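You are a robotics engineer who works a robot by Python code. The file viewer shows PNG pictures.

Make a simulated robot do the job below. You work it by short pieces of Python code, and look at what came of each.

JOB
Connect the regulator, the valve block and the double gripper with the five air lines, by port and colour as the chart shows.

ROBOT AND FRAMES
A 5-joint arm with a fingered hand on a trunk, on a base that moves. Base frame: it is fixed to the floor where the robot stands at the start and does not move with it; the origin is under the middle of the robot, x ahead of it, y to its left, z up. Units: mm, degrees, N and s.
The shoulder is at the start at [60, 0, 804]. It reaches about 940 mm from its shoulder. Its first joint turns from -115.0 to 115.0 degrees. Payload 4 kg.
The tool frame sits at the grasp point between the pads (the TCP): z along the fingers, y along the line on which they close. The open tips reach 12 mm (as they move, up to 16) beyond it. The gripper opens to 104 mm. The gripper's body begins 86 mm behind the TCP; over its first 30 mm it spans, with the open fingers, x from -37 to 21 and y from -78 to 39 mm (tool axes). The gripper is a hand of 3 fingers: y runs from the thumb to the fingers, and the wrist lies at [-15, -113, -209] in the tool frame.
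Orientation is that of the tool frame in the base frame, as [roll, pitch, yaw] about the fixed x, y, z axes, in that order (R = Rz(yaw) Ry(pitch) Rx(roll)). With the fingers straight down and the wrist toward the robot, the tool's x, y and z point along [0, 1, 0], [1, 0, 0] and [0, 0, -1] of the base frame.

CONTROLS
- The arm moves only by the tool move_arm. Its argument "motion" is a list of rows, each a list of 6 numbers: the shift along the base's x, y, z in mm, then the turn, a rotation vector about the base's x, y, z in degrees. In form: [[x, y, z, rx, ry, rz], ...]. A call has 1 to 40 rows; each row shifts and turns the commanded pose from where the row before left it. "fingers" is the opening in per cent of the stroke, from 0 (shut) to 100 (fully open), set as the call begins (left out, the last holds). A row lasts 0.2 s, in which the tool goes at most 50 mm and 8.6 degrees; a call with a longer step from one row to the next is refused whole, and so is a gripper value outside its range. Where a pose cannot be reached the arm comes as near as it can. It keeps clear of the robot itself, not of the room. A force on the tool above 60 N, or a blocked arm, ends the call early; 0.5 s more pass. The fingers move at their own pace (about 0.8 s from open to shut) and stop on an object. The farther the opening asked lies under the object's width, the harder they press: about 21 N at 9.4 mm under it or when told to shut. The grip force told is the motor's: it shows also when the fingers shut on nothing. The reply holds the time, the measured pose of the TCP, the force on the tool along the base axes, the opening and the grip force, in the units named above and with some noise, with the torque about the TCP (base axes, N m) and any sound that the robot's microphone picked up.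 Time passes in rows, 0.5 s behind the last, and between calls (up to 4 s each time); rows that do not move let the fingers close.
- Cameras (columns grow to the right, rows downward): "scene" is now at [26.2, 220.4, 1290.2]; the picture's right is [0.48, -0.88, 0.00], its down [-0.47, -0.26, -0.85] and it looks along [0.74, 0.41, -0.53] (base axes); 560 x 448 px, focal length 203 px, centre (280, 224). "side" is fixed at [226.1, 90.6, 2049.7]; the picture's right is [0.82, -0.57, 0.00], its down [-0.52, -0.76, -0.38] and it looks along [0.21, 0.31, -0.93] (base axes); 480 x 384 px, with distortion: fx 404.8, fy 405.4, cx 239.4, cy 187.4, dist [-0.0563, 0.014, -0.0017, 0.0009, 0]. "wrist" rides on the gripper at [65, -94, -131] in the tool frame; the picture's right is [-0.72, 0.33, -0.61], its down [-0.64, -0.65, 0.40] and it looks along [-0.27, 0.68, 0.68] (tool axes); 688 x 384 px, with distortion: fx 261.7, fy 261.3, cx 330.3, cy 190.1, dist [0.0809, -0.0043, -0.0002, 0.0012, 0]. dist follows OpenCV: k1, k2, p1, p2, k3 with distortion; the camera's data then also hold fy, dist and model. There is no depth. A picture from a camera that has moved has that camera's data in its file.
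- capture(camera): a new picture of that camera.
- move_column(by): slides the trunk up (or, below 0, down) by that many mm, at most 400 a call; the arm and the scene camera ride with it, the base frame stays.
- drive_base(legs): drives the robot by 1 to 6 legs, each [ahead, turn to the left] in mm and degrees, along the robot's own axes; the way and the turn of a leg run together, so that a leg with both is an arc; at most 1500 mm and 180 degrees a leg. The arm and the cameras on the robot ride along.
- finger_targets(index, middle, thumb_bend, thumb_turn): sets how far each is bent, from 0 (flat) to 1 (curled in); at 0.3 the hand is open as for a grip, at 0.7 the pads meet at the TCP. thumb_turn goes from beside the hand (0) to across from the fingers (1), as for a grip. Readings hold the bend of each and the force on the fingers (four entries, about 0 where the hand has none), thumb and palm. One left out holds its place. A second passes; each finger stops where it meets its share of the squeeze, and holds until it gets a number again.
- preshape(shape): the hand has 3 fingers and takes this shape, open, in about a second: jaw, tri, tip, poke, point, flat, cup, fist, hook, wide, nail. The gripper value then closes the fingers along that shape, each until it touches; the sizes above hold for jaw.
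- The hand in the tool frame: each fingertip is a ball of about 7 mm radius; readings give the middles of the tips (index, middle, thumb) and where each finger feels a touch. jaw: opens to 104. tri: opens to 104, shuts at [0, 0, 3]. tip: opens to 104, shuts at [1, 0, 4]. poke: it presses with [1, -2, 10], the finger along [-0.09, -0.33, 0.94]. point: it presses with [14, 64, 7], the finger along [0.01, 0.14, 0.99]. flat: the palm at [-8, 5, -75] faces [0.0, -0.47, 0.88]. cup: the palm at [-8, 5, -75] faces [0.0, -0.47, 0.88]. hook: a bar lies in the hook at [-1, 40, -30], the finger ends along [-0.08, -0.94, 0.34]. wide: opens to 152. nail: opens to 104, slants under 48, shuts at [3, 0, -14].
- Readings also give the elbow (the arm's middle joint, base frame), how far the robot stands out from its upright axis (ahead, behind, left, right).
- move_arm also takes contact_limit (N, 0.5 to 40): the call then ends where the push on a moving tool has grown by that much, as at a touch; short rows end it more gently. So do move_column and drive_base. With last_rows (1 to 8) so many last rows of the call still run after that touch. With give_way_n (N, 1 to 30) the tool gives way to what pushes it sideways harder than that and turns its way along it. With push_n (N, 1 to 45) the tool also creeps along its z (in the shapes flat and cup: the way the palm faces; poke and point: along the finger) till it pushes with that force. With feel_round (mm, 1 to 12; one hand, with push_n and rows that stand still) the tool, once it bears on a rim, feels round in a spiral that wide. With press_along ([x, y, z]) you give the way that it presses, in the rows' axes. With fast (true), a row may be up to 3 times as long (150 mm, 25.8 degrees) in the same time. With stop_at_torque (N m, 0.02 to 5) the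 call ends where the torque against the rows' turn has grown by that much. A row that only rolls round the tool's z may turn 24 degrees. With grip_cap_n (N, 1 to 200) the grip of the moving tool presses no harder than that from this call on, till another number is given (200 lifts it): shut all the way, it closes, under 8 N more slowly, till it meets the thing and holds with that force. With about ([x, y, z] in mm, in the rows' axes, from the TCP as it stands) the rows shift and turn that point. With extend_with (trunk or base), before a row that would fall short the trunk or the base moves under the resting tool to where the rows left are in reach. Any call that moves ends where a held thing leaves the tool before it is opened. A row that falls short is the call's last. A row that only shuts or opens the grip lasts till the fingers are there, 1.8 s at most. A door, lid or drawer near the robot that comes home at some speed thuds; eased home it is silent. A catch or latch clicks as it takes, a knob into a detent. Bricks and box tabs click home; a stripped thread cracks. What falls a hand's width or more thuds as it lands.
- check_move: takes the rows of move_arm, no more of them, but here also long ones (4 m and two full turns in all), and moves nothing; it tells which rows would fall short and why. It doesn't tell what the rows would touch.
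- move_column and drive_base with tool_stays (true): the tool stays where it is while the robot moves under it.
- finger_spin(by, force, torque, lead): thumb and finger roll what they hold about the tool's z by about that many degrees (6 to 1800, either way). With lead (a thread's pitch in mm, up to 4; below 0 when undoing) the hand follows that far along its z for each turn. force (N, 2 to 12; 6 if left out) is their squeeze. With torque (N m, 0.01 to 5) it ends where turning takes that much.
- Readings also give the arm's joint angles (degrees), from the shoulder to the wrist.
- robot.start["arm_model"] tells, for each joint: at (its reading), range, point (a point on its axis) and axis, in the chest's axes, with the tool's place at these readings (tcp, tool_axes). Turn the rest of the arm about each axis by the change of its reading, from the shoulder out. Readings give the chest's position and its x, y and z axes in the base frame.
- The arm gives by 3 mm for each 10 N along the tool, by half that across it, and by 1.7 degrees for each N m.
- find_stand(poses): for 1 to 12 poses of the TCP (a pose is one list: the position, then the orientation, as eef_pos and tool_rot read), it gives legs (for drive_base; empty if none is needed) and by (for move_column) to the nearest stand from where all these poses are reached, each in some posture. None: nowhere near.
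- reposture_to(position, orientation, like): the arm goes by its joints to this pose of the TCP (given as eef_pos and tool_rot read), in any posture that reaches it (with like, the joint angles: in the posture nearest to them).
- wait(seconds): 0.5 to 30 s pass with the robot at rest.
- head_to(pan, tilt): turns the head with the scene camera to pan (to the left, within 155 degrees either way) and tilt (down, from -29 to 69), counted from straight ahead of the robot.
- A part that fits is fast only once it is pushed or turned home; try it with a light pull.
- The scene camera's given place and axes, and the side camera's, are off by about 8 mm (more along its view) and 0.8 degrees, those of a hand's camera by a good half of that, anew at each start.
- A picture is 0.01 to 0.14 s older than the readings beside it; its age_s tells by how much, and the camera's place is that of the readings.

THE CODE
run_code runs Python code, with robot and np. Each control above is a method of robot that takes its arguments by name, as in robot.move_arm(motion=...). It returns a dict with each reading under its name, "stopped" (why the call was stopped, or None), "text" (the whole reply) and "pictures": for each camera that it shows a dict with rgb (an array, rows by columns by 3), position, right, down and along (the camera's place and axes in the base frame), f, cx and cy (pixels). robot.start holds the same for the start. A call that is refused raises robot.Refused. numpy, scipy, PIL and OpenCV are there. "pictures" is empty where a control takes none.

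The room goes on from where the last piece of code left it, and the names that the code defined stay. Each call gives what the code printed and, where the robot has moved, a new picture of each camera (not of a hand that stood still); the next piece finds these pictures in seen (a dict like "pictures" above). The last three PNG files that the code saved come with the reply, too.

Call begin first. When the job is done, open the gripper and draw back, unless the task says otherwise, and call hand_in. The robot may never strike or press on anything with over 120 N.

Request:
begin()

```text
The code runs in /workdir/runs/start0.
clock: 0.0
eef_pos: [142.7, 261.5, 1202.4]
tool_rot: [-180.0, -0.2, 158.9]
contact_force: [0.7, -0.7, 0.3]
ft_torque: [0.01, -0.01, -0.01]
opening: 103.6
gripper_force: 0.1
shape: jaw
bend: [0.3, 0.3, 0.3, 0.97]
finger forces: [0.0, 0.0, 0.0, 0.0, 0.0, 0.0]
fingertips: [[5.5, 58.0, 3.2], [-11.8, 59.3, 3.4], [0.0, -59.1, 2.0]]
joint angles: [-69.3, -17.8, 0.0, 63.7, 0.0, 97.0, 0.4]
elbow: [35.5, -64.8, 1135.3]
trunk travel left (down, up): [-317.0, 673.0]
robot x, y, heading: [-1.9, 2.0, 0.0]
stands out: [286.0, 286.0, 333.0, 326.0]
chest position: [1.0, 0.6, 804.2]
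chest axes: [[1.0, 0.0, 0.0], [0.0, 1.0, -0.0001], [0.0, 0.0001, 1.0]]
head pan, tilt: [28.8, 32.1]
at 0 s; pictures: scene, wrist, side
```

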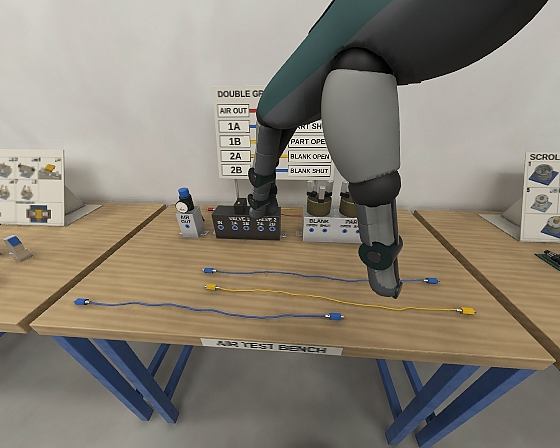

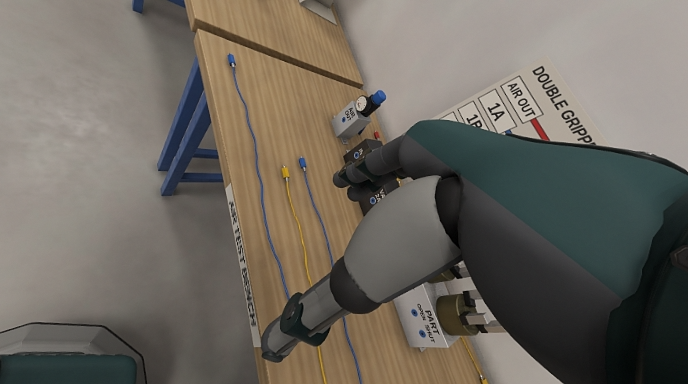

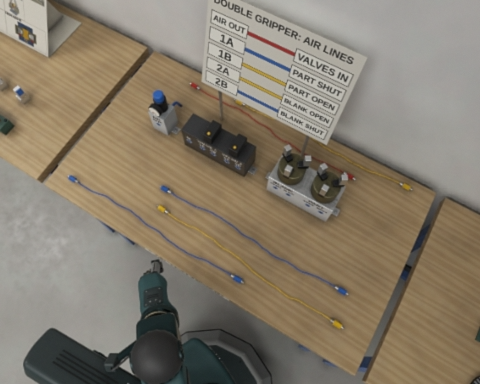

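```python
import numpy as np, cv2, json
from PIL import Image
s=robot.start
for k,v in s.items():
    if k not in('pictures',):
        print(k,':',v)
for c,p in s['pictures'].items():
    print(c,{k:v for k,v in p.items() if k!='rgb'})
def up(img,f=3,box=None,name='a.png'):
    if box is not None:
        x0,y0,x1,y1=box; img=img[y0:y1,x0:x1]
    im=cv2.resize(img,None,fx=f,fy=f,interpolation=cv2.INTER_CUBIC)
    Image.fromarray(im).save(name)
up(s['pictures']['side']['rgb'],3,name='side.png')
up(s['pictures']['scene']['rgb'],3,name='scene.png')
```

```text
stopped : None
text : clock: 0.0
eef_pos: [142.7, 261.5, 1202.4]
tool_rot: [-180.0, -0.2, 158.9]
contact_force: [0.7, -0.7, 0.3]
ft_torque: [0.01, -0.01, -0.01]
opening: 103.6
gripper_force: 0.1
shape: jaw
bend: [0.3, 0.3, 0.3, 0.97]
finger forces: [0.0, 0.0, 0.0, 0.0, 0.0, 0.0]
fingertips: [[5.5, 58.0, 3.2], [-11.8, 59.3, 3.4], [0.0, -59.1, 2.0]]
joint angles: [-69.3, -17.8, 0.0, 63.7, 0.0, 97.0, 0.4]
elbow: [35.5, -64.8, 1135.3]
trunk travel left (down, up): [-317.0, 673.0]
robot x, y, heading: [-1.9, 2.0, 0.0]
stands out: [286.0, 286.0, 333.0, 326.0]
chest position: [1.0, 0.6, 804.2]
chest axes: [[1.0, 0.0, 0.0], [0.0, 1.0, -0.0001], [0.0, 0.0001, 1.0]]
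head pan, tilt: [28.8, 32.1]
clock : 0.0
eef_pos : [142.7, 261.5, 1202.4]
tool_rot : [-180.0, -0.2, 158.9]
contact_force : [0.7, -0.7, 0.3]
ft_torque : [0.01, -0.01, -0.01]
opening : 103.6
gripper_force : 0.1
shape : jaw
bend : [0.3, 0.3, 0.3, 0.97]
finger forces : [0.0, 0.0, 0.0, 0.0, 0.0, 0.0]
fingertips : [[5.5, 58.0, 3.2], [-11.8, 59.3, 3.4], [0.0, -59.1, 2.0]]
joint angles : [-69.3, -17.8, 0.0, 63.7, 0.0, 97.0, 0.4]
elbow : [35.5, -64.8, 1135.3]
trunk travel left (down, up) : [-317.0, 673.0]
robot x, y, heading : [-1.9, 2.0, 0.0]
stands out : [286.0, 286.0, 333.0, 326.0]
chest position : [1.0, 0.6, 804.2]
chest axes : [[1.0, 0.0, 0.0], [0.0, 1.0, -0.0001], [0.0, 0.0001, 1.0]]
head pan, tilt : [28.8, 32.1]
arm_model : {'at': [-69.25, -17.76, 0.0, 63.73, 0.0, 97.03, 0.41], 'range': [[-112.0, 112.0], [-18.0, 155.0], [0.0, 0.0], [2.0, 147.0], [0.0, 0.0], [-115.0, 115.0], [-172.0, 172.0]], 'point': [[60.0, -0.1, -99.9], [60.0, -0.1, 0.1], [49.0, -29.1, 97.0], [36.0, -63.6, 334.7], [55.7, -11.6, 440.4], [117.1, 150.5, 608.0], [132.0, 189.9, 552.1]], 'axis': [[0.0, 0.0001, -1.0], [-0.9351, 0.3543, 0.0001], [0.0, 0.0, 0.0], [-0.9351, 0.3543, 0.0001], [0.0, 0.0, 0.0], [-0.9351, 0.3543, 0.0001], [0.2132, 0.5629, -0.7986]], 'slides': [False, False, False, False, False, False, False], 'tcp': [143.0, 262.1, 398.9], 'tool_axes': [[-0.9331, 0.3596, 0.0044], [0.3596, 0.9331, 0.0001], [-0.004, 0.0017, -1.0]]}
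scene {'position': array([  26.2,  220.4, 1290.2]), 'right': array([ 4.817e-01, -8.763e-01,  1.000e-04]), 'down': array([-0.4655, -0.256 , -0.8472]), 'along': array([ 0.7425,  0.408 , -0.5313]), 'f': 203.4, 'cx': 280.0, 'cy': 224.0, 'age_s': 0.038}
wrist {'position': array([  48.5,  198.7, 1333.7]), 'right': array([0.7913, 0.0434, 0.6099]), 'down': array([ 0.3612, -0.8381, -0.4089]), 'along': array([ 0.4935,  0.5439, -0.6787]), 'f': 261.7, 'cx': 330.3, 'cy': 190.1, 'fy': 261.3, 'dist': array([ 0.0809, -0.0043, -0.0002,  0.0012,  0.    ]), 'model': 'radial', 'age_s': 0.034}
side {'position': array([ 226.1,   90.6, 2049.7]), 'right': array([ 0.824 , -0.5666,  0.    ]), 'down': array([-0.5248, -0.7632, -0.3771]), 'along': array([ 0.2136,  0.3107, -0.9262]), 'f': 404.8, 'cx': 239.4, 'cy': 187.4, 'fy': 405.4, 'dist': array([-0.0563,  0.014 , -0.0017,  0.0009,  0.    ]), 'model': 'radial', 'age_s': 0.074}
at 0 s; pictures: side.png, scene.png
```

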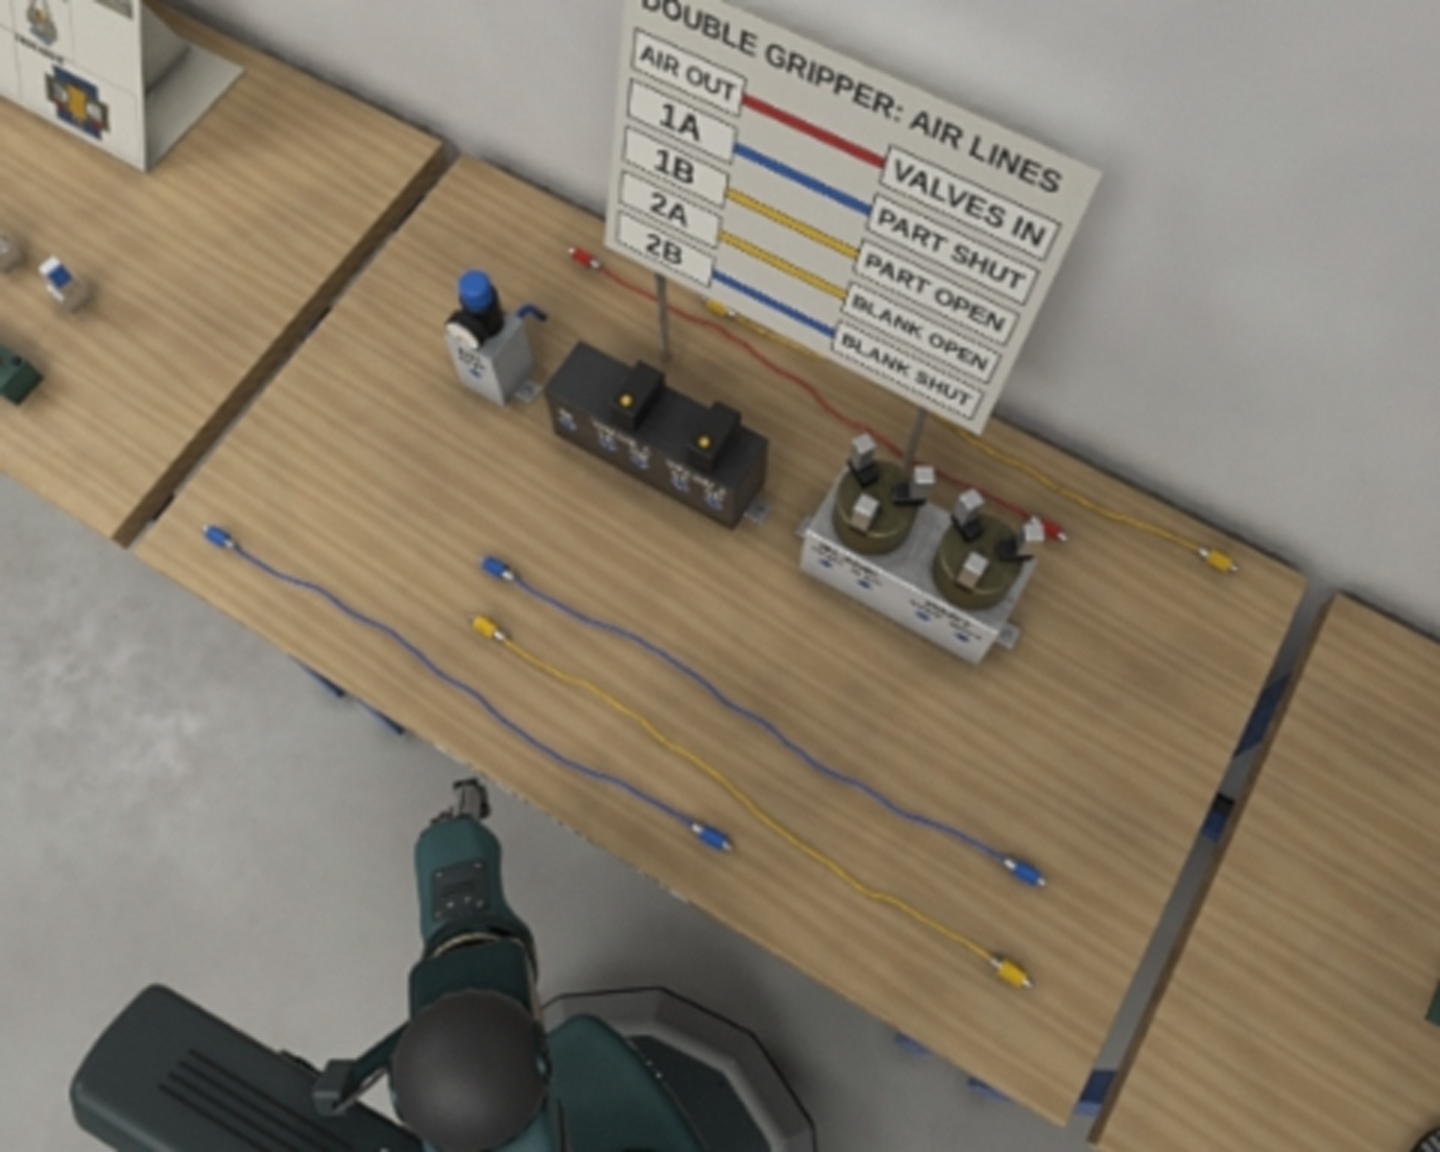

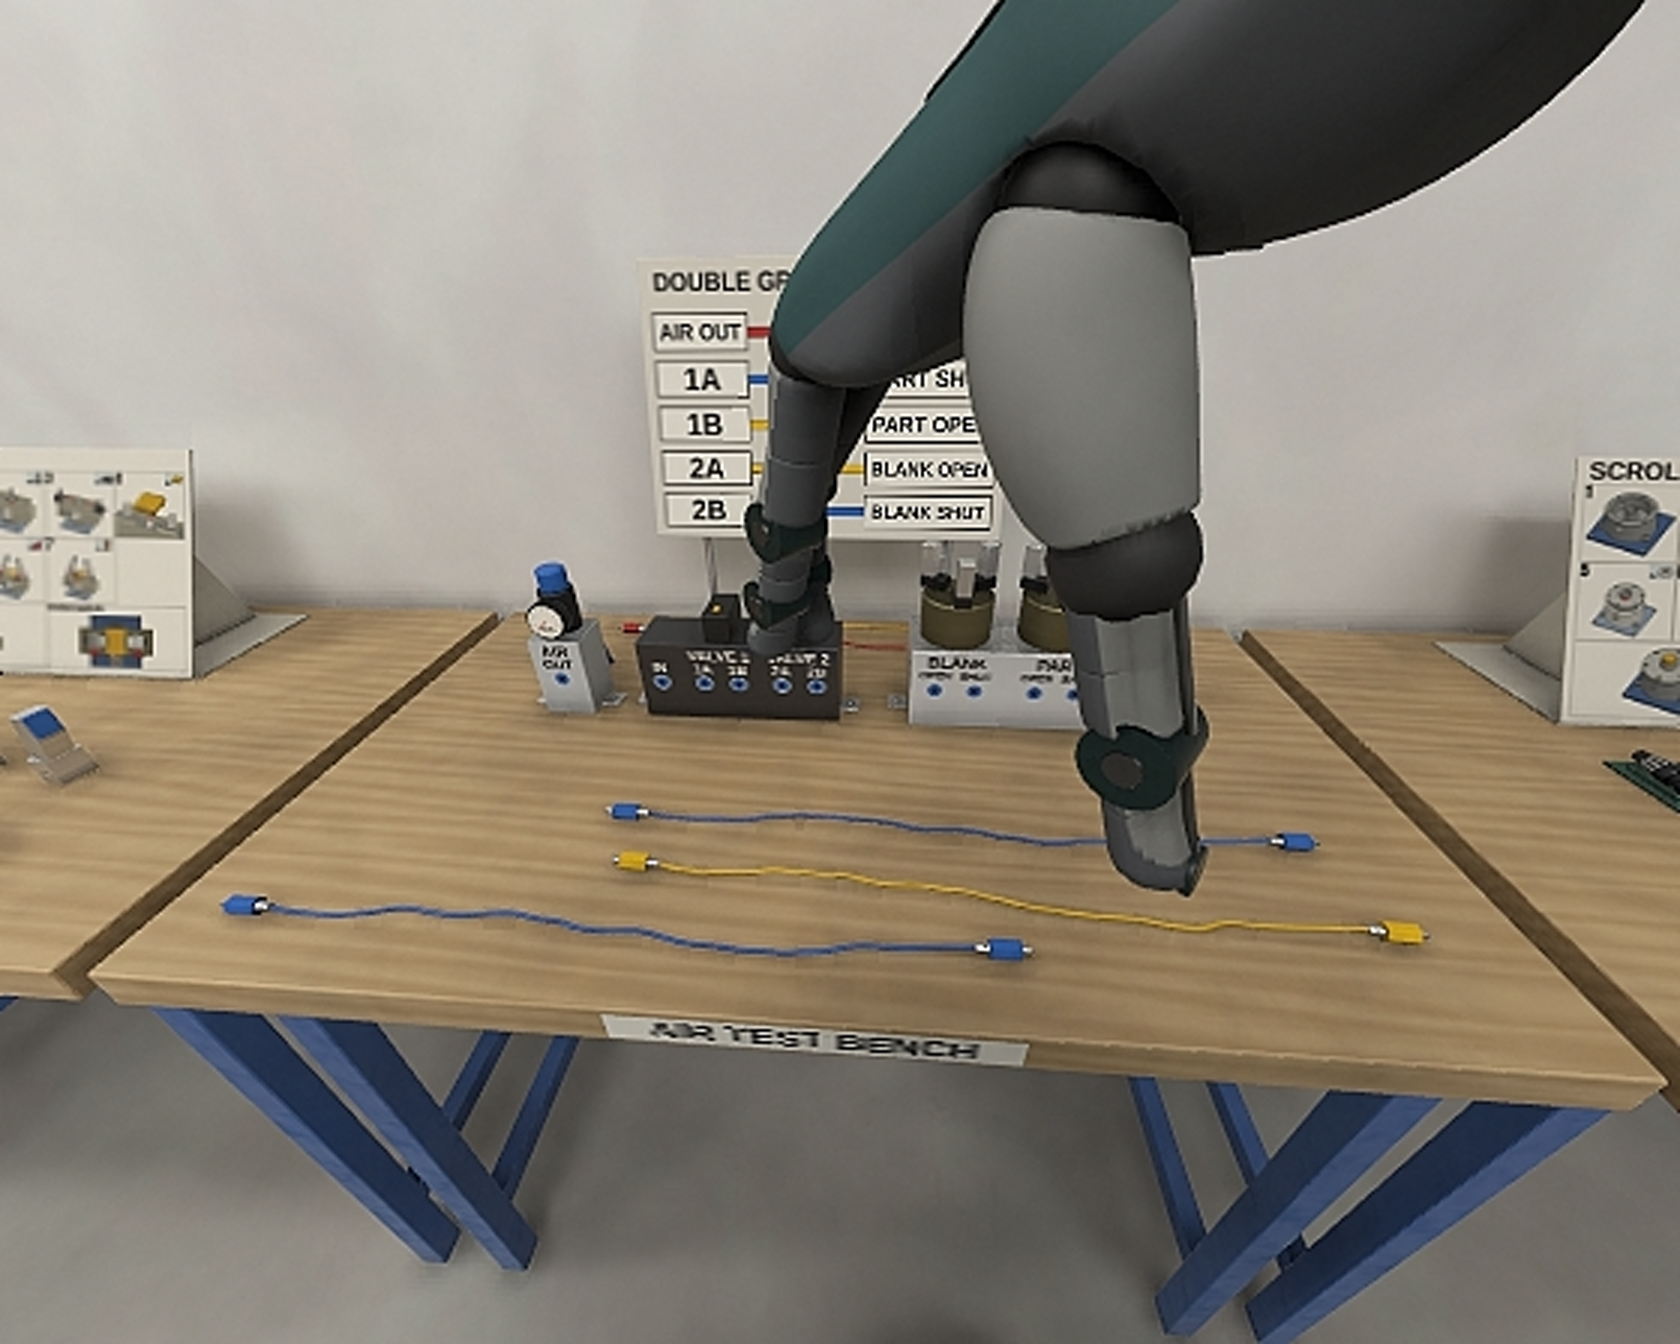

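```python
from scipy.spatial.transform import Rotation as Rot
from scipy.optimize import least_squares
np.set_printoptions(precision=2,suppress=True,linewidth=150)
def Kd(p):
    K=np.array([[p['f'],0,p['cx']],[0,p.get('fy',p['f']),p['cy']],[0,0,1.]])
    d=np.array(p.get('dist',np.zeros(5)),float)
    return K,d
def camR(p):
    R=np.array([p['right'],p['down'],p['along']],float).T
    u,_,vt=np.linalg.svd(R); return u@vt
def ray(p,uv):
    K,d=Kd(p)
    n=cv2.undistortPointsIter(np.array([[uv]],float),K,d,None,None,(cv2.TERM_CRITERIA_COUNT|cv2.TERM_CRITERIA_EPS,50,1e-9))[0,0]
    v=camR(p)@np.array([n[0],n[1],1.]); return np.array(p['position'],float),v/np.linalg.norm(v)
def proj(p,X):
    K,d=Kd(p); X=np.atleast_2d(np.array(X,float))
    Xc=(X-np.array(p['position']))@camR(p)
    return cv2.projectPoints(Xc,np.zeros(3),np.zeros(3),K,d)[0].reshape(-1,2)
def tri(obs):
    A=np.zeros((3,3));b=np.zeros(3);rs=[]
    for p,uv in obs:
        o,v=ray(p,uv);M=np.eye(3)-np.outer(v,v);A+=M;b+=M@o;rs.append((o,M))
    X=np.linalg.solve(A,b)
    return X,[round(float(np.linalg.norm(M@(X-o))),1) for o,M in rs]
def onz(p,uv,z):
    o,v=ray(p,uv);return o+v*(z-o[2])/v[2]
P0=s['pictures']
def d3(u,v,f=3): return ((u+.5)/f-.5,(v+.5)/f-.5)
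pairs={'tabFL':((130,545),(90,975)),'tabFR':((1068,1122),(1665,1080)),'tabBL':((462,155),(503,614)),
'b1L':((217,537),(243,906)),'b1R':((712,837),(1006,950)),'y1L':((484,627),(632,861)),'y1R':((1013,973),(1403,933)),'b2L':((494,568),(626,811)),'b2R':((1024,872),(1297,842)),
'redL':((584,259),(632,628)),'AIR':((476,373),(562,679)),'IN':((568,424),(662,683)),'1A':((607,444),(704,684)),'1B':((640,462),(738,685)),'2A':((680,483),(782,686)),'2B':((713,502),(817,687)),
'BO':((826,563),(934,690)),'BS':((865,584),(974,691)),'PO':((923,616),(1034,693)),'knob':((475,283),(550,568)),'chartBL':((604,244),(657,535))}
W={}
for k,(a,b) in pairs.items():
    X,e=tri([(P0['side'],d3(*a)),(P0['scene'],d3(*b))]);W[k]=X;print(k,X,e)
d=W['tabFR']-W['tabFL'];print(np.degrees(np.arctan2(d[1],d[0]))+90,np.linalg.norm(d))
```

```text
tabFL [-16.32 890.17 823.05] [2.9, 2.9]
tabFR [ 446.49 -140.27  867.73] [5.0, 5.0]
tabBL [ 549.9  1138.3   839.23] [2.9, 2.9]
b1L [ 72.   827.98 847.18] [2.5, 2.5]
b1R [330.4  250.57 870.61] [5.1, 5.1]
y1L [260.77 566.29 859.26] [3.6, 3.6]
y1R [486.36 -11.05 876.8 ] [4.7, 4.7]
b2L [303.22 617.06 859.36] [3.9, 3.9]
b2R [553.74  53.72 877.12] [5.3, 5.3]
redL [591.68 898.46 856.12] [4.1, 4.1]
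AIR [401.51 810.96 897.46] [3.5, 3.5]
IN [450.7  698.07 899.42] [3.5, 3.5]
1A [472.08 653.05 900.18] [3.9, 3.9]
1B [488.71 615.26 901.1 ] [3.3, 3.3]
2A [509.6  568.92 902.84] [4.4, 4.4]
2B [524.89 530.57 904.87] [4.2, 4.2]
BO [579.13 408.34 908.48] [3.8, 3.8]
BS [597.4  367.53 909.59] [3.6, 3.6]
PO [623.66 307.12 911.1 ] [3.6, 3.6]
knob [ 433.84  823.44 1024.63] [2.9, 2.9]
chartBL [ 564.98  785.11 1029.65] [3.4, 3.4]
24.186596068519734 1130.4822883953016
at 0 s; pictures: none, as the robot has not moved
```

```python
am=s['arm_model']
JI=[0,1,3,5,6]
q0=np.array(am['at'])[JI]; JP=np.array(am['point'])[JI]; JA=np.array(am['axis'])[JI]; JA/=np.linalg.norm(JA,axis=1)[:,None]
JR=np.array(am['range'])[JI]
T0=np.eye(4); Rt=np.array(am['tool_axes']).T; u_,_,v_=np.linalg.svd(Rt); T0[:3,:3]=u_@v_; T0[:3,3]=am['tcp']
def fk_chest(q,allj=False):
    T=np.eye(4);pts=[]
    for i in range(5):
        pts.append(T[:3,:3]@JP[i]+T[:3,3])
        R=Rot.from_rotvec(JA[i]*np.radians(q[i]-q0[i])).as_matrix()
        M=np.eye(4);M[:3,:3]=R;M[:3,3]=JP[i]-R@JP[i];T=T@M
    return (T@T0,pts) if allj else T@T0
def chestT(r):
    T=np.eye(4);T[:3,:3]=np.array(r['chest axes']).T;T[:3,3]=r['chest position'];return T
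def Rof(r): return Rot.from_euler('xyz',r['tool_rot'],degrees=True).as_matrix()
rt=T0[:3,:3].T@JA[4];print('roll axis in tool',rt, 'wrist in tool',T0[:3,:3].T@(JP[3]-T0[:3,3]))
for q in ([0,0,2,0,0],[0,45,90,45,0],[0,45,90,45,90],[30,45,90,45,0]):
    T,pts=fk_chest(q,True);print(q,T[:3,3],T[:3,:3].T,np.array(pts)[1:4],sep='\n')
print(chestT(s)@fk_chest(q0))
print(Rof(s))
```

```text
roll axis in tool [-0.   0.6  0.8] wrist in tool [ -15.05 -113.42 -209.18]
[0, 0, 2, 0, 0]
[116.    14.81 929.06]
[[ 0.    1.    0.  ]
 [-0.78 -0.    0.63]
 [ 0.63 -0.    0.78]]
[[ 60.01  -0.11   0.1 ]
 [ 97.46  -0.19 339.46]
 [ 72.51  -0.2  695.11]]
[0, 45, 90, 45, 0]
[ 568.27   15.   -246.05]
[[-0.   1.   0. ]
 [ 0.8  0.  -0.6]
 [-0.6  0.  -0.8]]
[[ 60.01  -0.11   0.1 ]
 [326.45  -0.17 213.58]
 [603.57  -0.09 -10.73]]
[0, 45, 90, 45, 90]
[ 618.59   35.26 -246.04]
[[ 1.   0.   0. ]
 [ 0.  -0.8 -0.6]
 [-0.   0.6 -0.8]]
[[ 60.01  -0.11   0.1 ]
 [326.45  -0.17 213.58]
 [603.57  -0.09 -10.73]]
[30, 45, 90, 45, 0]
[ 507.71 -241.16 -246.07]
[[ 0.5   0.87  0.  ]
 [ 0.69 -0.4  -0.6 ]
 [-0.52  0.3  -0.8 ]]
[[  60.01   -0.11    0.1 ]
 [ 290.73 -133.39  213.57]
 [ 530.75 -271.88  -10.76]]
[[  -0.93    0.36   -0.    144.  ]
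 [   0.36    0.93    0.    262.74]
 [   0.      0.     -1.   1203.07]
 [   0.      0.      0.      1.  ]]
[[-0.93  0.36 -0.  ]
 [ 0.36  0.93  0.  ]
 [ 0.   -0.   -1.  ]]
at 0 s; pictures: none, as the robot has not moved
```

```python
AL=np.radians(24.0)
def frame(al): return np.array([[np.cos(al),-np.sin(al),0],[np.sin(al),np.cos(al),0],[0,0,1.]])
F=frame(AL)   # columns n,t,z
def toB(p): return F@np.array(p,float)
def toT(p): return F.T@np.array(p,float)
rt=rt/np.linalg.norm(rt)
ST={'r':s}
LOG=[]
def show(r,full=False):
    ST['r']=r
    if full: print(r['text']);return r
    R=Rof(r)
    print('t%.0f'%r['clock'],'tcp(ntz)',toT(r['eef_pos']),'F',toT(r['contact_force']),'op',r['opening'],'gf',r['gripper_force'],'q',np.array(r['joint angles'])[JI],'stop:',r['stopped'])
    for l in r['text'].split('\n'):
        k=l.split(':')[0]
        if k not in s and l.strip(): print('   >>',l)
    return r
def cur():
    r=ST['r'];return np.array(r['eef_pos'],float),Rof(r)
def curq(): return np.array(ST['r']['joint angles'])[JI]
def rows_from(poses,p,R):
    rows=[]
    for p1,R1 in poses:
        rows.append(list(map(float,np.r_[p1-p,np.degrees(Rot.from_matrix(R1@R.T).as_rotvec())])));p,R=p1,R1
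    return rows
def run_rows(rows,**kw):
    for i in range(0,len(rows),40):
        r=robot.move_arm(motion=rows[i:i+40],**kw);ST['r']=r
        if r['stopped']: break
    return show(r)
def jmove(qt,step=35,sdeg=7,**kw):
    q=curq();qt=np.array(qt,float);C=chestT(ST['r'])
    n=2
    while True:
        Ts=[C@fk_chest(q+(qt-q)*k/n) for k in range(n+1)]
        rows=rows_from([(T[:3,3],T[:3,:3]) for T in Ts[1:]],Ts[0][:3,3],Ts[0][:3,:3]);A=np.array(rows)
        if np.linalg.norm(A[:,:3],axis=1).max()<step and np.linalg.norm(A[:,3:],axis=1).max()<sdeg: break
        n+=1
    return run_rows(rows,**kw)
r=show(robot.move_column(by=250),True)
r=show(robot.drive_base(legs=[[0,24]]),True)
```

```text
clock: 3.5
eef_pos: [144.5, 263.8, 1452.0]
tool_rot: [-180.0, -0.3, 158.9]
contact_force: [1.6, 0.2, 0.6]
ft_torque: [-0.02, -0.03, 0.01]
opening: 103.6
gripper_force: 0.0
shape: jaw
bend: [0.3, 0.3, 0.3, 0.97]
finger forces: [0.0, 0.0, 0.1, 0.0, 0.1, 0.0]
fingertips: [[5.5, 58.0, 3.2], [-11.8, 59.3, 3.4], [0.0, -59.1, 2.0]]
joint angles: [-69.3, -17.6, 0.0, 63.4, 0.0, 97.2, 0.4]
elbow: [33.4, -61.8, 1384.0]
trunk travel left (down, up): [-567.0, 423.0]
robot x, y, heading: [-1.9, 2.0, 0.0]
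stands out: [286.0, 286.0, 333.0, 326.0]
chest position: [0.1, 0.1, 1050.8]
chest axes: [[1.0, 0.0, -0.0001], [0.0, 1.0, -0.0003], [0.0001, 0.0003, 1.0]]
head pan, tilt: [28.8, 32.1]
clock: 5.2
eef_pos: [24.2, 298.3, 1452.6]
tool_rot: [-180.0, -0.2, -177.1]
contact_force: [-0.6, -0.2, 0.9]
ft_torque: [-0.03, 0.01, -0.02]
opening: 103.6
gripper_force: 0.0
shape: jaw
bend: [0.3, 0.3, 0.3, 0.97]
finger forces: [0.0, 0.0, 0.0, 0.0, 0.1, 0.0]
fingertips: [[5.5, 58.0, 3.2], [-11.8, 59.3, 3.4], [0.0, -59.1, 2.0]]
joint angles: [-69.2, -17.5, 0.0, 63.2, 0.0, 97.3, 0.4]
elbow: [59.6, -41.0, 1387.2]
trunk travel left (down, up): [-565.0, 425.0]
robot x, y, heading: [-0.9, 1.4, 24.1]
stands out: [286.0, 286.0, 332.0, 326.0]
chest position: [0.0, -0.1, 1050.8]
chest axes: [[0.9137, 0.4065, 0.0], [-0.4065, 0.9137, -0.0001], [0.0, 0.0001, 1.0]]
head pan, tilt: [28.8, 32.1]
at 5 s; pictures: scene, wrist, side
```

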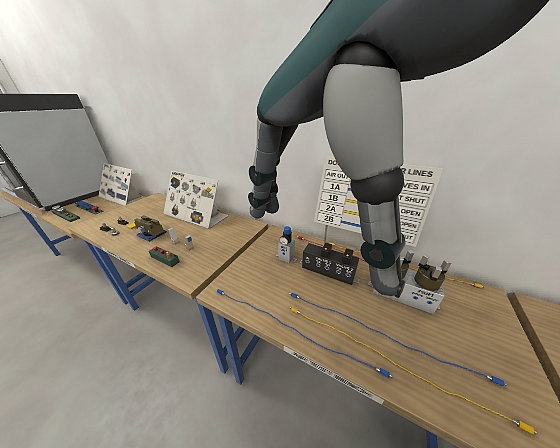

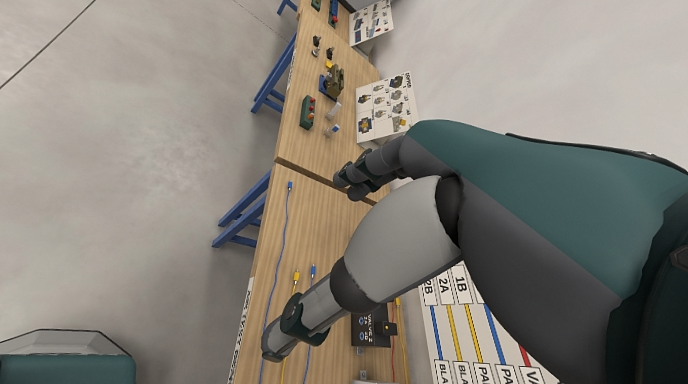

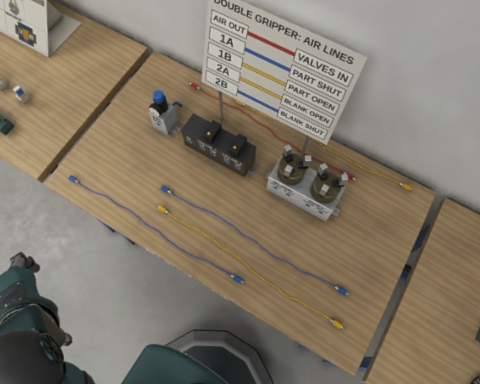

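```python
print(fk_chest([0,10,65,105,0])[:3,3])
r=jmove([0,10,65,105,0])
r=show(robot.head_to(pan=0,tilt=50))
print(r['stands out'])
```

```text
[453.34  14.92 220.31]
t9 tcp(ntz) [ 455.35   14.22 1271.9 ] F [ 0.72 -0.1   0.3 ] op 103.6 gf 0.0 q [  0.1  10.3  64.8 105.    0.1] stop: None
   >> joints allow a turn about the tool's z of: [0.0, 0.0]
t10 tcp(ntz) [ 455.13   16.18 1271.1 ] F [-0.26  0.88  0.1 ] op 103.6 gf 0.1 q [ -0.1  10.2  65.  104.8   0.2] stop: None
[541.0, 286.0, 326.0, 326.0]
at 10 s; pictures: scene, wrist, side
```

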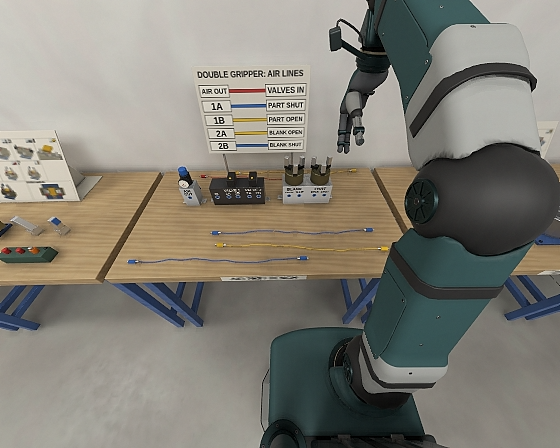

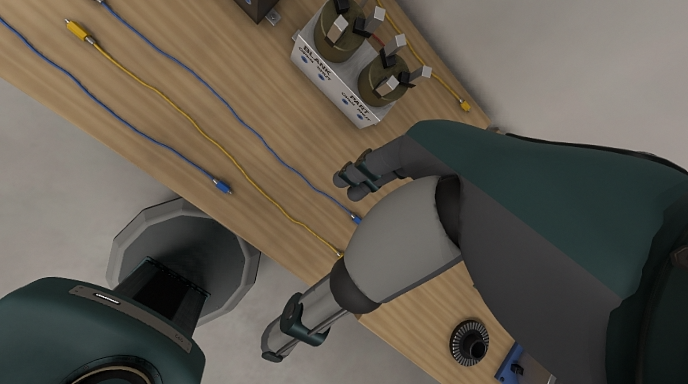

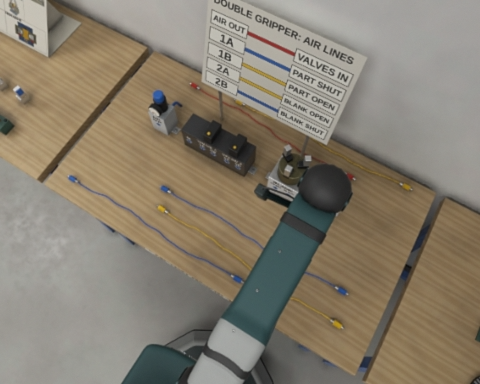

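```python
r=show(robot.drive_base(legs=[[0,67],[275,0],[0,-67]]))
b=r['robot x, y, heading'];print(b,toT([b[0],b[1],0]))
def big(cam='wrist',f=2,box=None,name=None,p=None):
    p=p or robot.capture(camera=cam)['pictures'][cam]
    up(p['rgb'],f,box,name or cam+'.png');return p
p=big('scene',3)
```

```text
t18 tcp(ntz) [ 561.48  256.28 1270.8 ] F [ 0.54 -0.02  0.5 ] op 103.6 gf 0.1 q [  0.   10.2  65.  104.8   0. ] stop: None
[-6.0, 270.9, 22.9] [104.7  249.92   0.  ]
at 18 s; pictures: scene, wrist, side, scene.png
```

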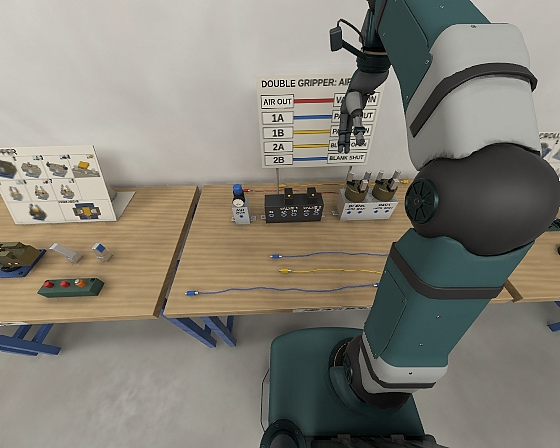

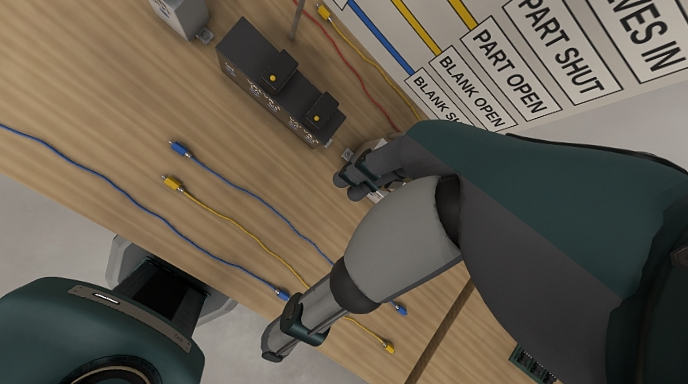

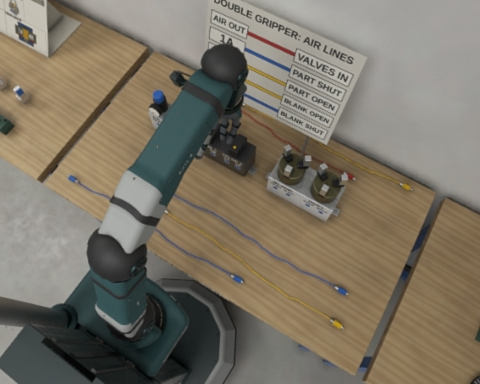

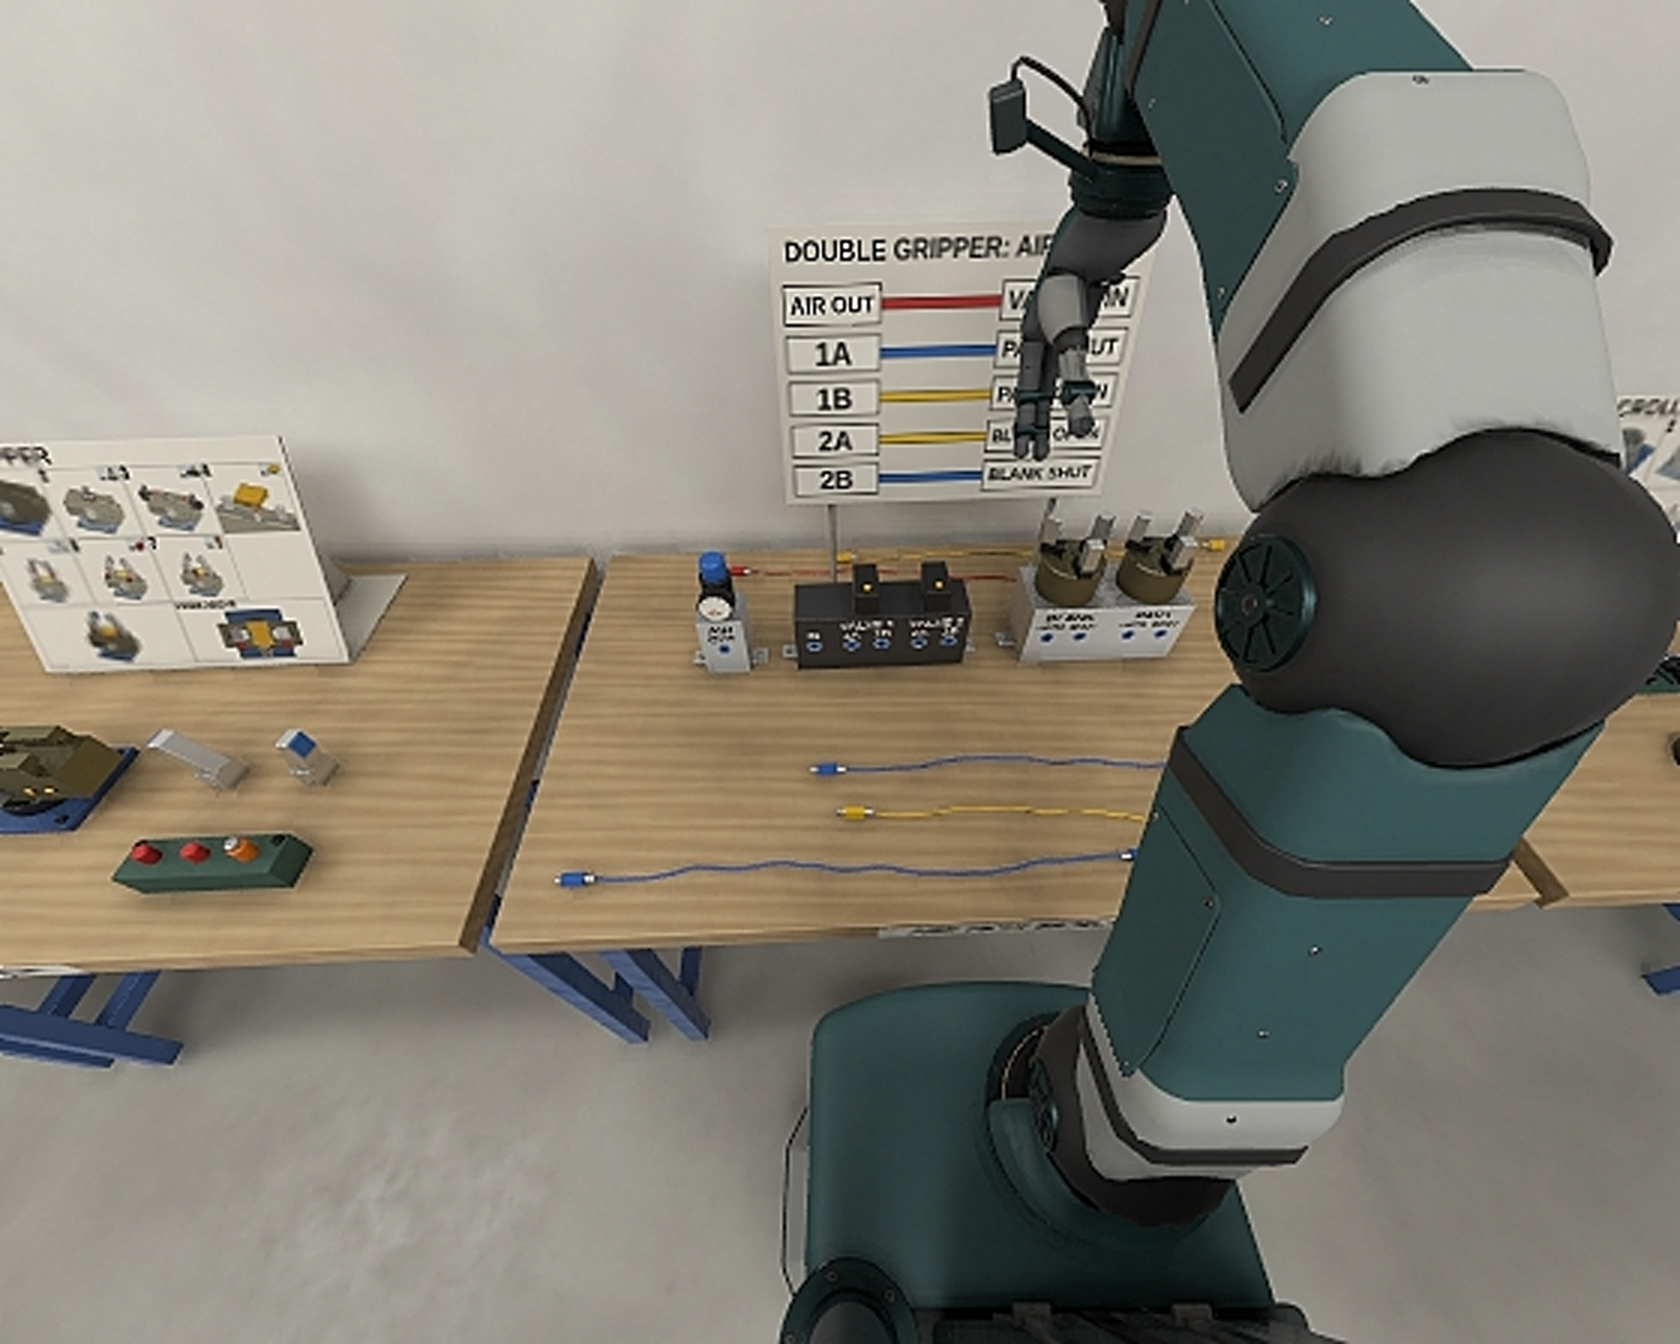

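```python
sg,cg=rt[1],rt[2]
def Rv(psi):
    # roll axis vertical, tool x at angle psi (deg) from n in table frame
    a=np.radians(psi);x=np.array([np.cos(a),np.sin(a),0]);dn=np.array([0,0,-1.]);h=np.cross(dn,x)
    y=cg*h+sg*dn; z=-sg*h+cg*dn
    return F@np.array([x,y,z]).T
def ik(pT,pitch=180,roll=None,psi=None,qi=None,C=None):
    C=chestT(ST['r']) if C is None else C
    p=toB(pT)
    def res(q):
        T=C@fk_chest(q)
        e=list(T[:3,3]-p)+[(q[1]+q[2]+q[3]-pitch)*5]
        if roll is not None: e.append((q[4]-roll)*5)
        else:
            x=toT(T[:3,0]);e.append(((np.degrees(np.arctan2(x[1],x[0]))-psi+180)%360-180)*5)
        return e
    best=None
    for r4 in ([curq()[4]] if roll is None else [roll])+[0,90,-90,160,-160]:
        q=np.array(qi if qi is not None else [0,40,80,60,r4],float)
        q=np.clip(q,JR[:,0]+.01,JR[:,1]-.01)
        o=least_squares(res,q,bounds=(JR[:,0],JR[:,1]))
        if best is None or o.cost<best.cost: best=o
        if o.cost<1e-3:break
    if best.cost>0.5: raise ValueError('ik fail %s %s'%(best.x,best.fun))
    return best.x
def lin(pT,R=None,step=30,sdeg=6,tail=0,**kw):
    p,R0=cur();p1=toB(pT);R=R0 if R is None else R
    rv=Rot.from_matrix(R@R0.T).as_rotvec()
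    n=int(max(1,np.ceil(np.linalg.norm(p1-p)/step),np.ceil(np.degrees(np.linalg.norm(rv))/sdeg)))
    rows=[list(map(float,np.r_[(p1-p)/n,np.degrees(rv)/n]))]*n+[[0.]*6]*tail
    return run_rows(rows,**kw)
V={}
def snap(name,cam='wrist',f=2,box=None,save=True):
    r=robot.capture(camera=cam);p=r['pictures'][cam]
    p=dict(p);p['r']={k:v for k,v in r.items() if k!='pictures'};V[name]=p
    if save: up(p['rgb'],f,box,name+'.png')
    return p
q=ik([500,400,980],psi=90);print(q)
r=jmove(q)
p=snap('w1');print(p['r'].keys(),p['r']['text'])
```

```text
[-21.39   7.08 117.24  55.67  20.04]
t20 tcp(ntz) [498.37 402.93 979.9 ] F [-0.62 -0.16  0.4 ] op 103.6 gf 0.1 q [-21.7   7.1 117.5  55.5  20.4] stop: None
   >> joints allow a turn about the tool's z of: [0.0, 0.0]
dict_keys(['stopped', 'text', 'taken']) taken
at 20 s; pictures: scene, wrist, side, w1.png
```

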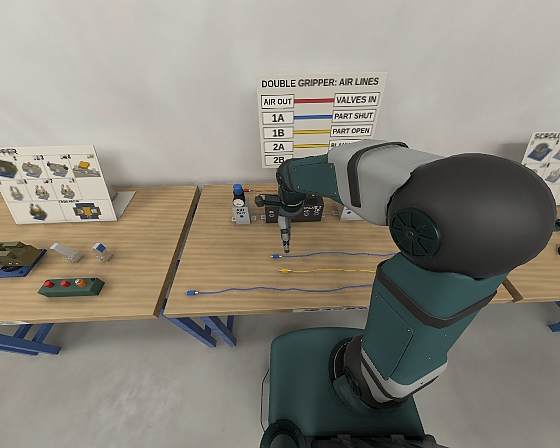

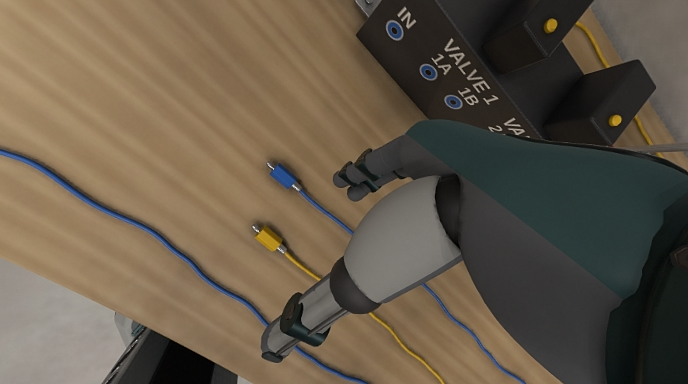

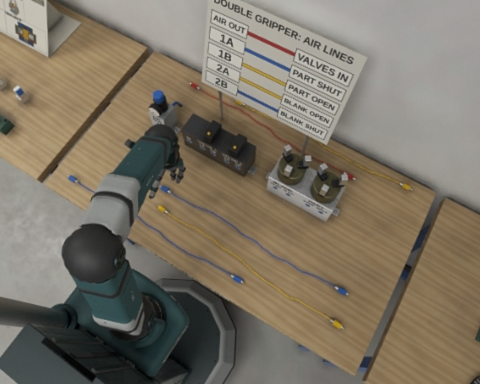

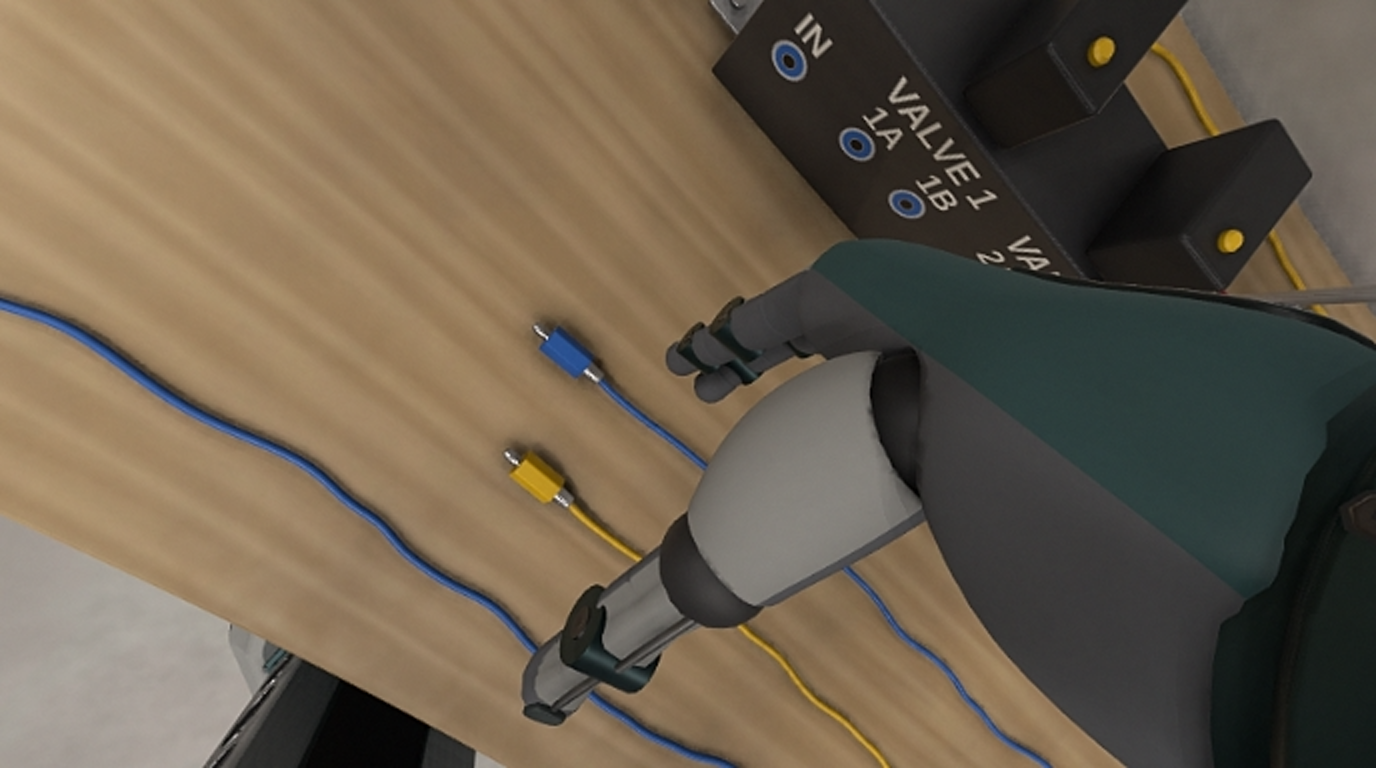

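```python
def show(r,full=False):
    ST['r']=r
    if full: print(r['text']);return r
    print('t%.0f'%r['clock'],'tcp(ntz)',toT(r['eef_pos']),'F',toT(r['contact_force']),'op',r['opening'],'gf',r['gripper_force'],'q',np.array(r['joint angles'])[JI],'stop:',r['stopped'])
    for l in r['text'].split('\n'):
        k=l.split(':')[0]
        if k not in s and l.strip() and not l.startswith('joints allow'): print('   >>',l)
    return r
def snap(name,cam='wrist',f=2,box=None,save=True,w=0.5):
    if w: ST['r']=robot.wait(seconds=w)
    p=dict(robot.capture(camera=cam)['pictures'][cam]);p['r']={k:v for k,v in ST['r'].items() if k!='pictures'};V[name]=p
    if save: up(p['rgb'],f,box,name+'.png')
    return p
def sheet(names,name='sheet.png',cols=2,f=1):
    ims=[]
    for n_ in names:
        im=V[n_]['rgb'].copy() if isinstance(n_,str) else n_.copy()
        if f!=1: im=cv2.resize(im,None,fx=f,fy=f,interpolation=cv2.INTER_CUBIC)
        if isinstance(n_,str): cv2.putText(im,n_,(5,18),0,.6,(255,0,0),2)
        ims.append(im)
    while len(ims)%cols: ims.append(np.zeros_like(ims[0]))
    Image.fromarray(np.vstack([np.hstack(ims[i:i+cols]) for i in range(0,len(ims),cols)])).save(name)
views=[([540,450,950],180,90),([560,420,1000],165,130),([560,330,1000],150,100),([560,280,950],180,70),([540,200,960],170,100),([560,80,1000],160,120),([540,-20,950],180,90),([560,-60,1000],150,90)]
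names=[]
for i,(p_,pt,ps) in enumerate(views):
    q=ik(p_,pitch=pt,psi=ps);jmove(q,fingers=30);snap('c%d'%i,save=False);names.append('c%d'%i)
sheet(names)
```

```text
t21 tcp(ntz) [541.57 447.84 951.7 ] F [-0.45 -0.02  0.7 ] op 43.2 gf 0.0 q [-25.2  18.1 107.7  54.3  23.9] stop: None
t24 tcp(ntz) [ 561.63  419.86 1001.1 ] F [ 0.39  0.38 -0.1 ] op 30.5 gf 0.0 q [-24.1   6.9 113.3  44.6 -17.9] stop: None
t26 tcp(ntz) [560.8  330.47 998.4 ] F [-0.18  0.08 -0.2 ] op 30.5 gf 0.1 q [-10.8  -5.9 131.   24.7  -0.5] stop: None
t28 tcp(ntz) [562.76 278.81 949.  ] F [-0.05 -0.85  0.8 ] op 30.5 gf 0.1 q [ -1.8  14.5 113.3  52.4  20.8] stop: None
t30 tcp(ntz) [539.86 198.37 963.3 ] F [-0.48 -0.33  0.6 ] op 30.5 gf 0.0 q [  7.1   5.2 122.2  42.5 -18.9] stop: None
t32 tcp(ntz) [560.46  78.2  995.5 ] F [-0.21 -0.23  0.1 ] op 30.5 gf 0.1 q [ 19.8   4.1 118.3  37.6 -52.8] stop: None
t34 tcp(ntz) [537.2  -19.04 954.  ] F [ 0.04  0.09 -0.4 ] op 30.5 gf 0.0 q [ 33.7  24.4  97.7  57.7 -34.9] stop: None
t36 tcp(ntz) [562.44 -59.95 998.4 ] F [-0.02  0.45  0.4 ] op 30.5 gf 0.1 q [ 35.5  10.2 112.2  27.5 -40.8] stop: None
at 36 s; pictures: scene, wrist, side, sheet.png
```

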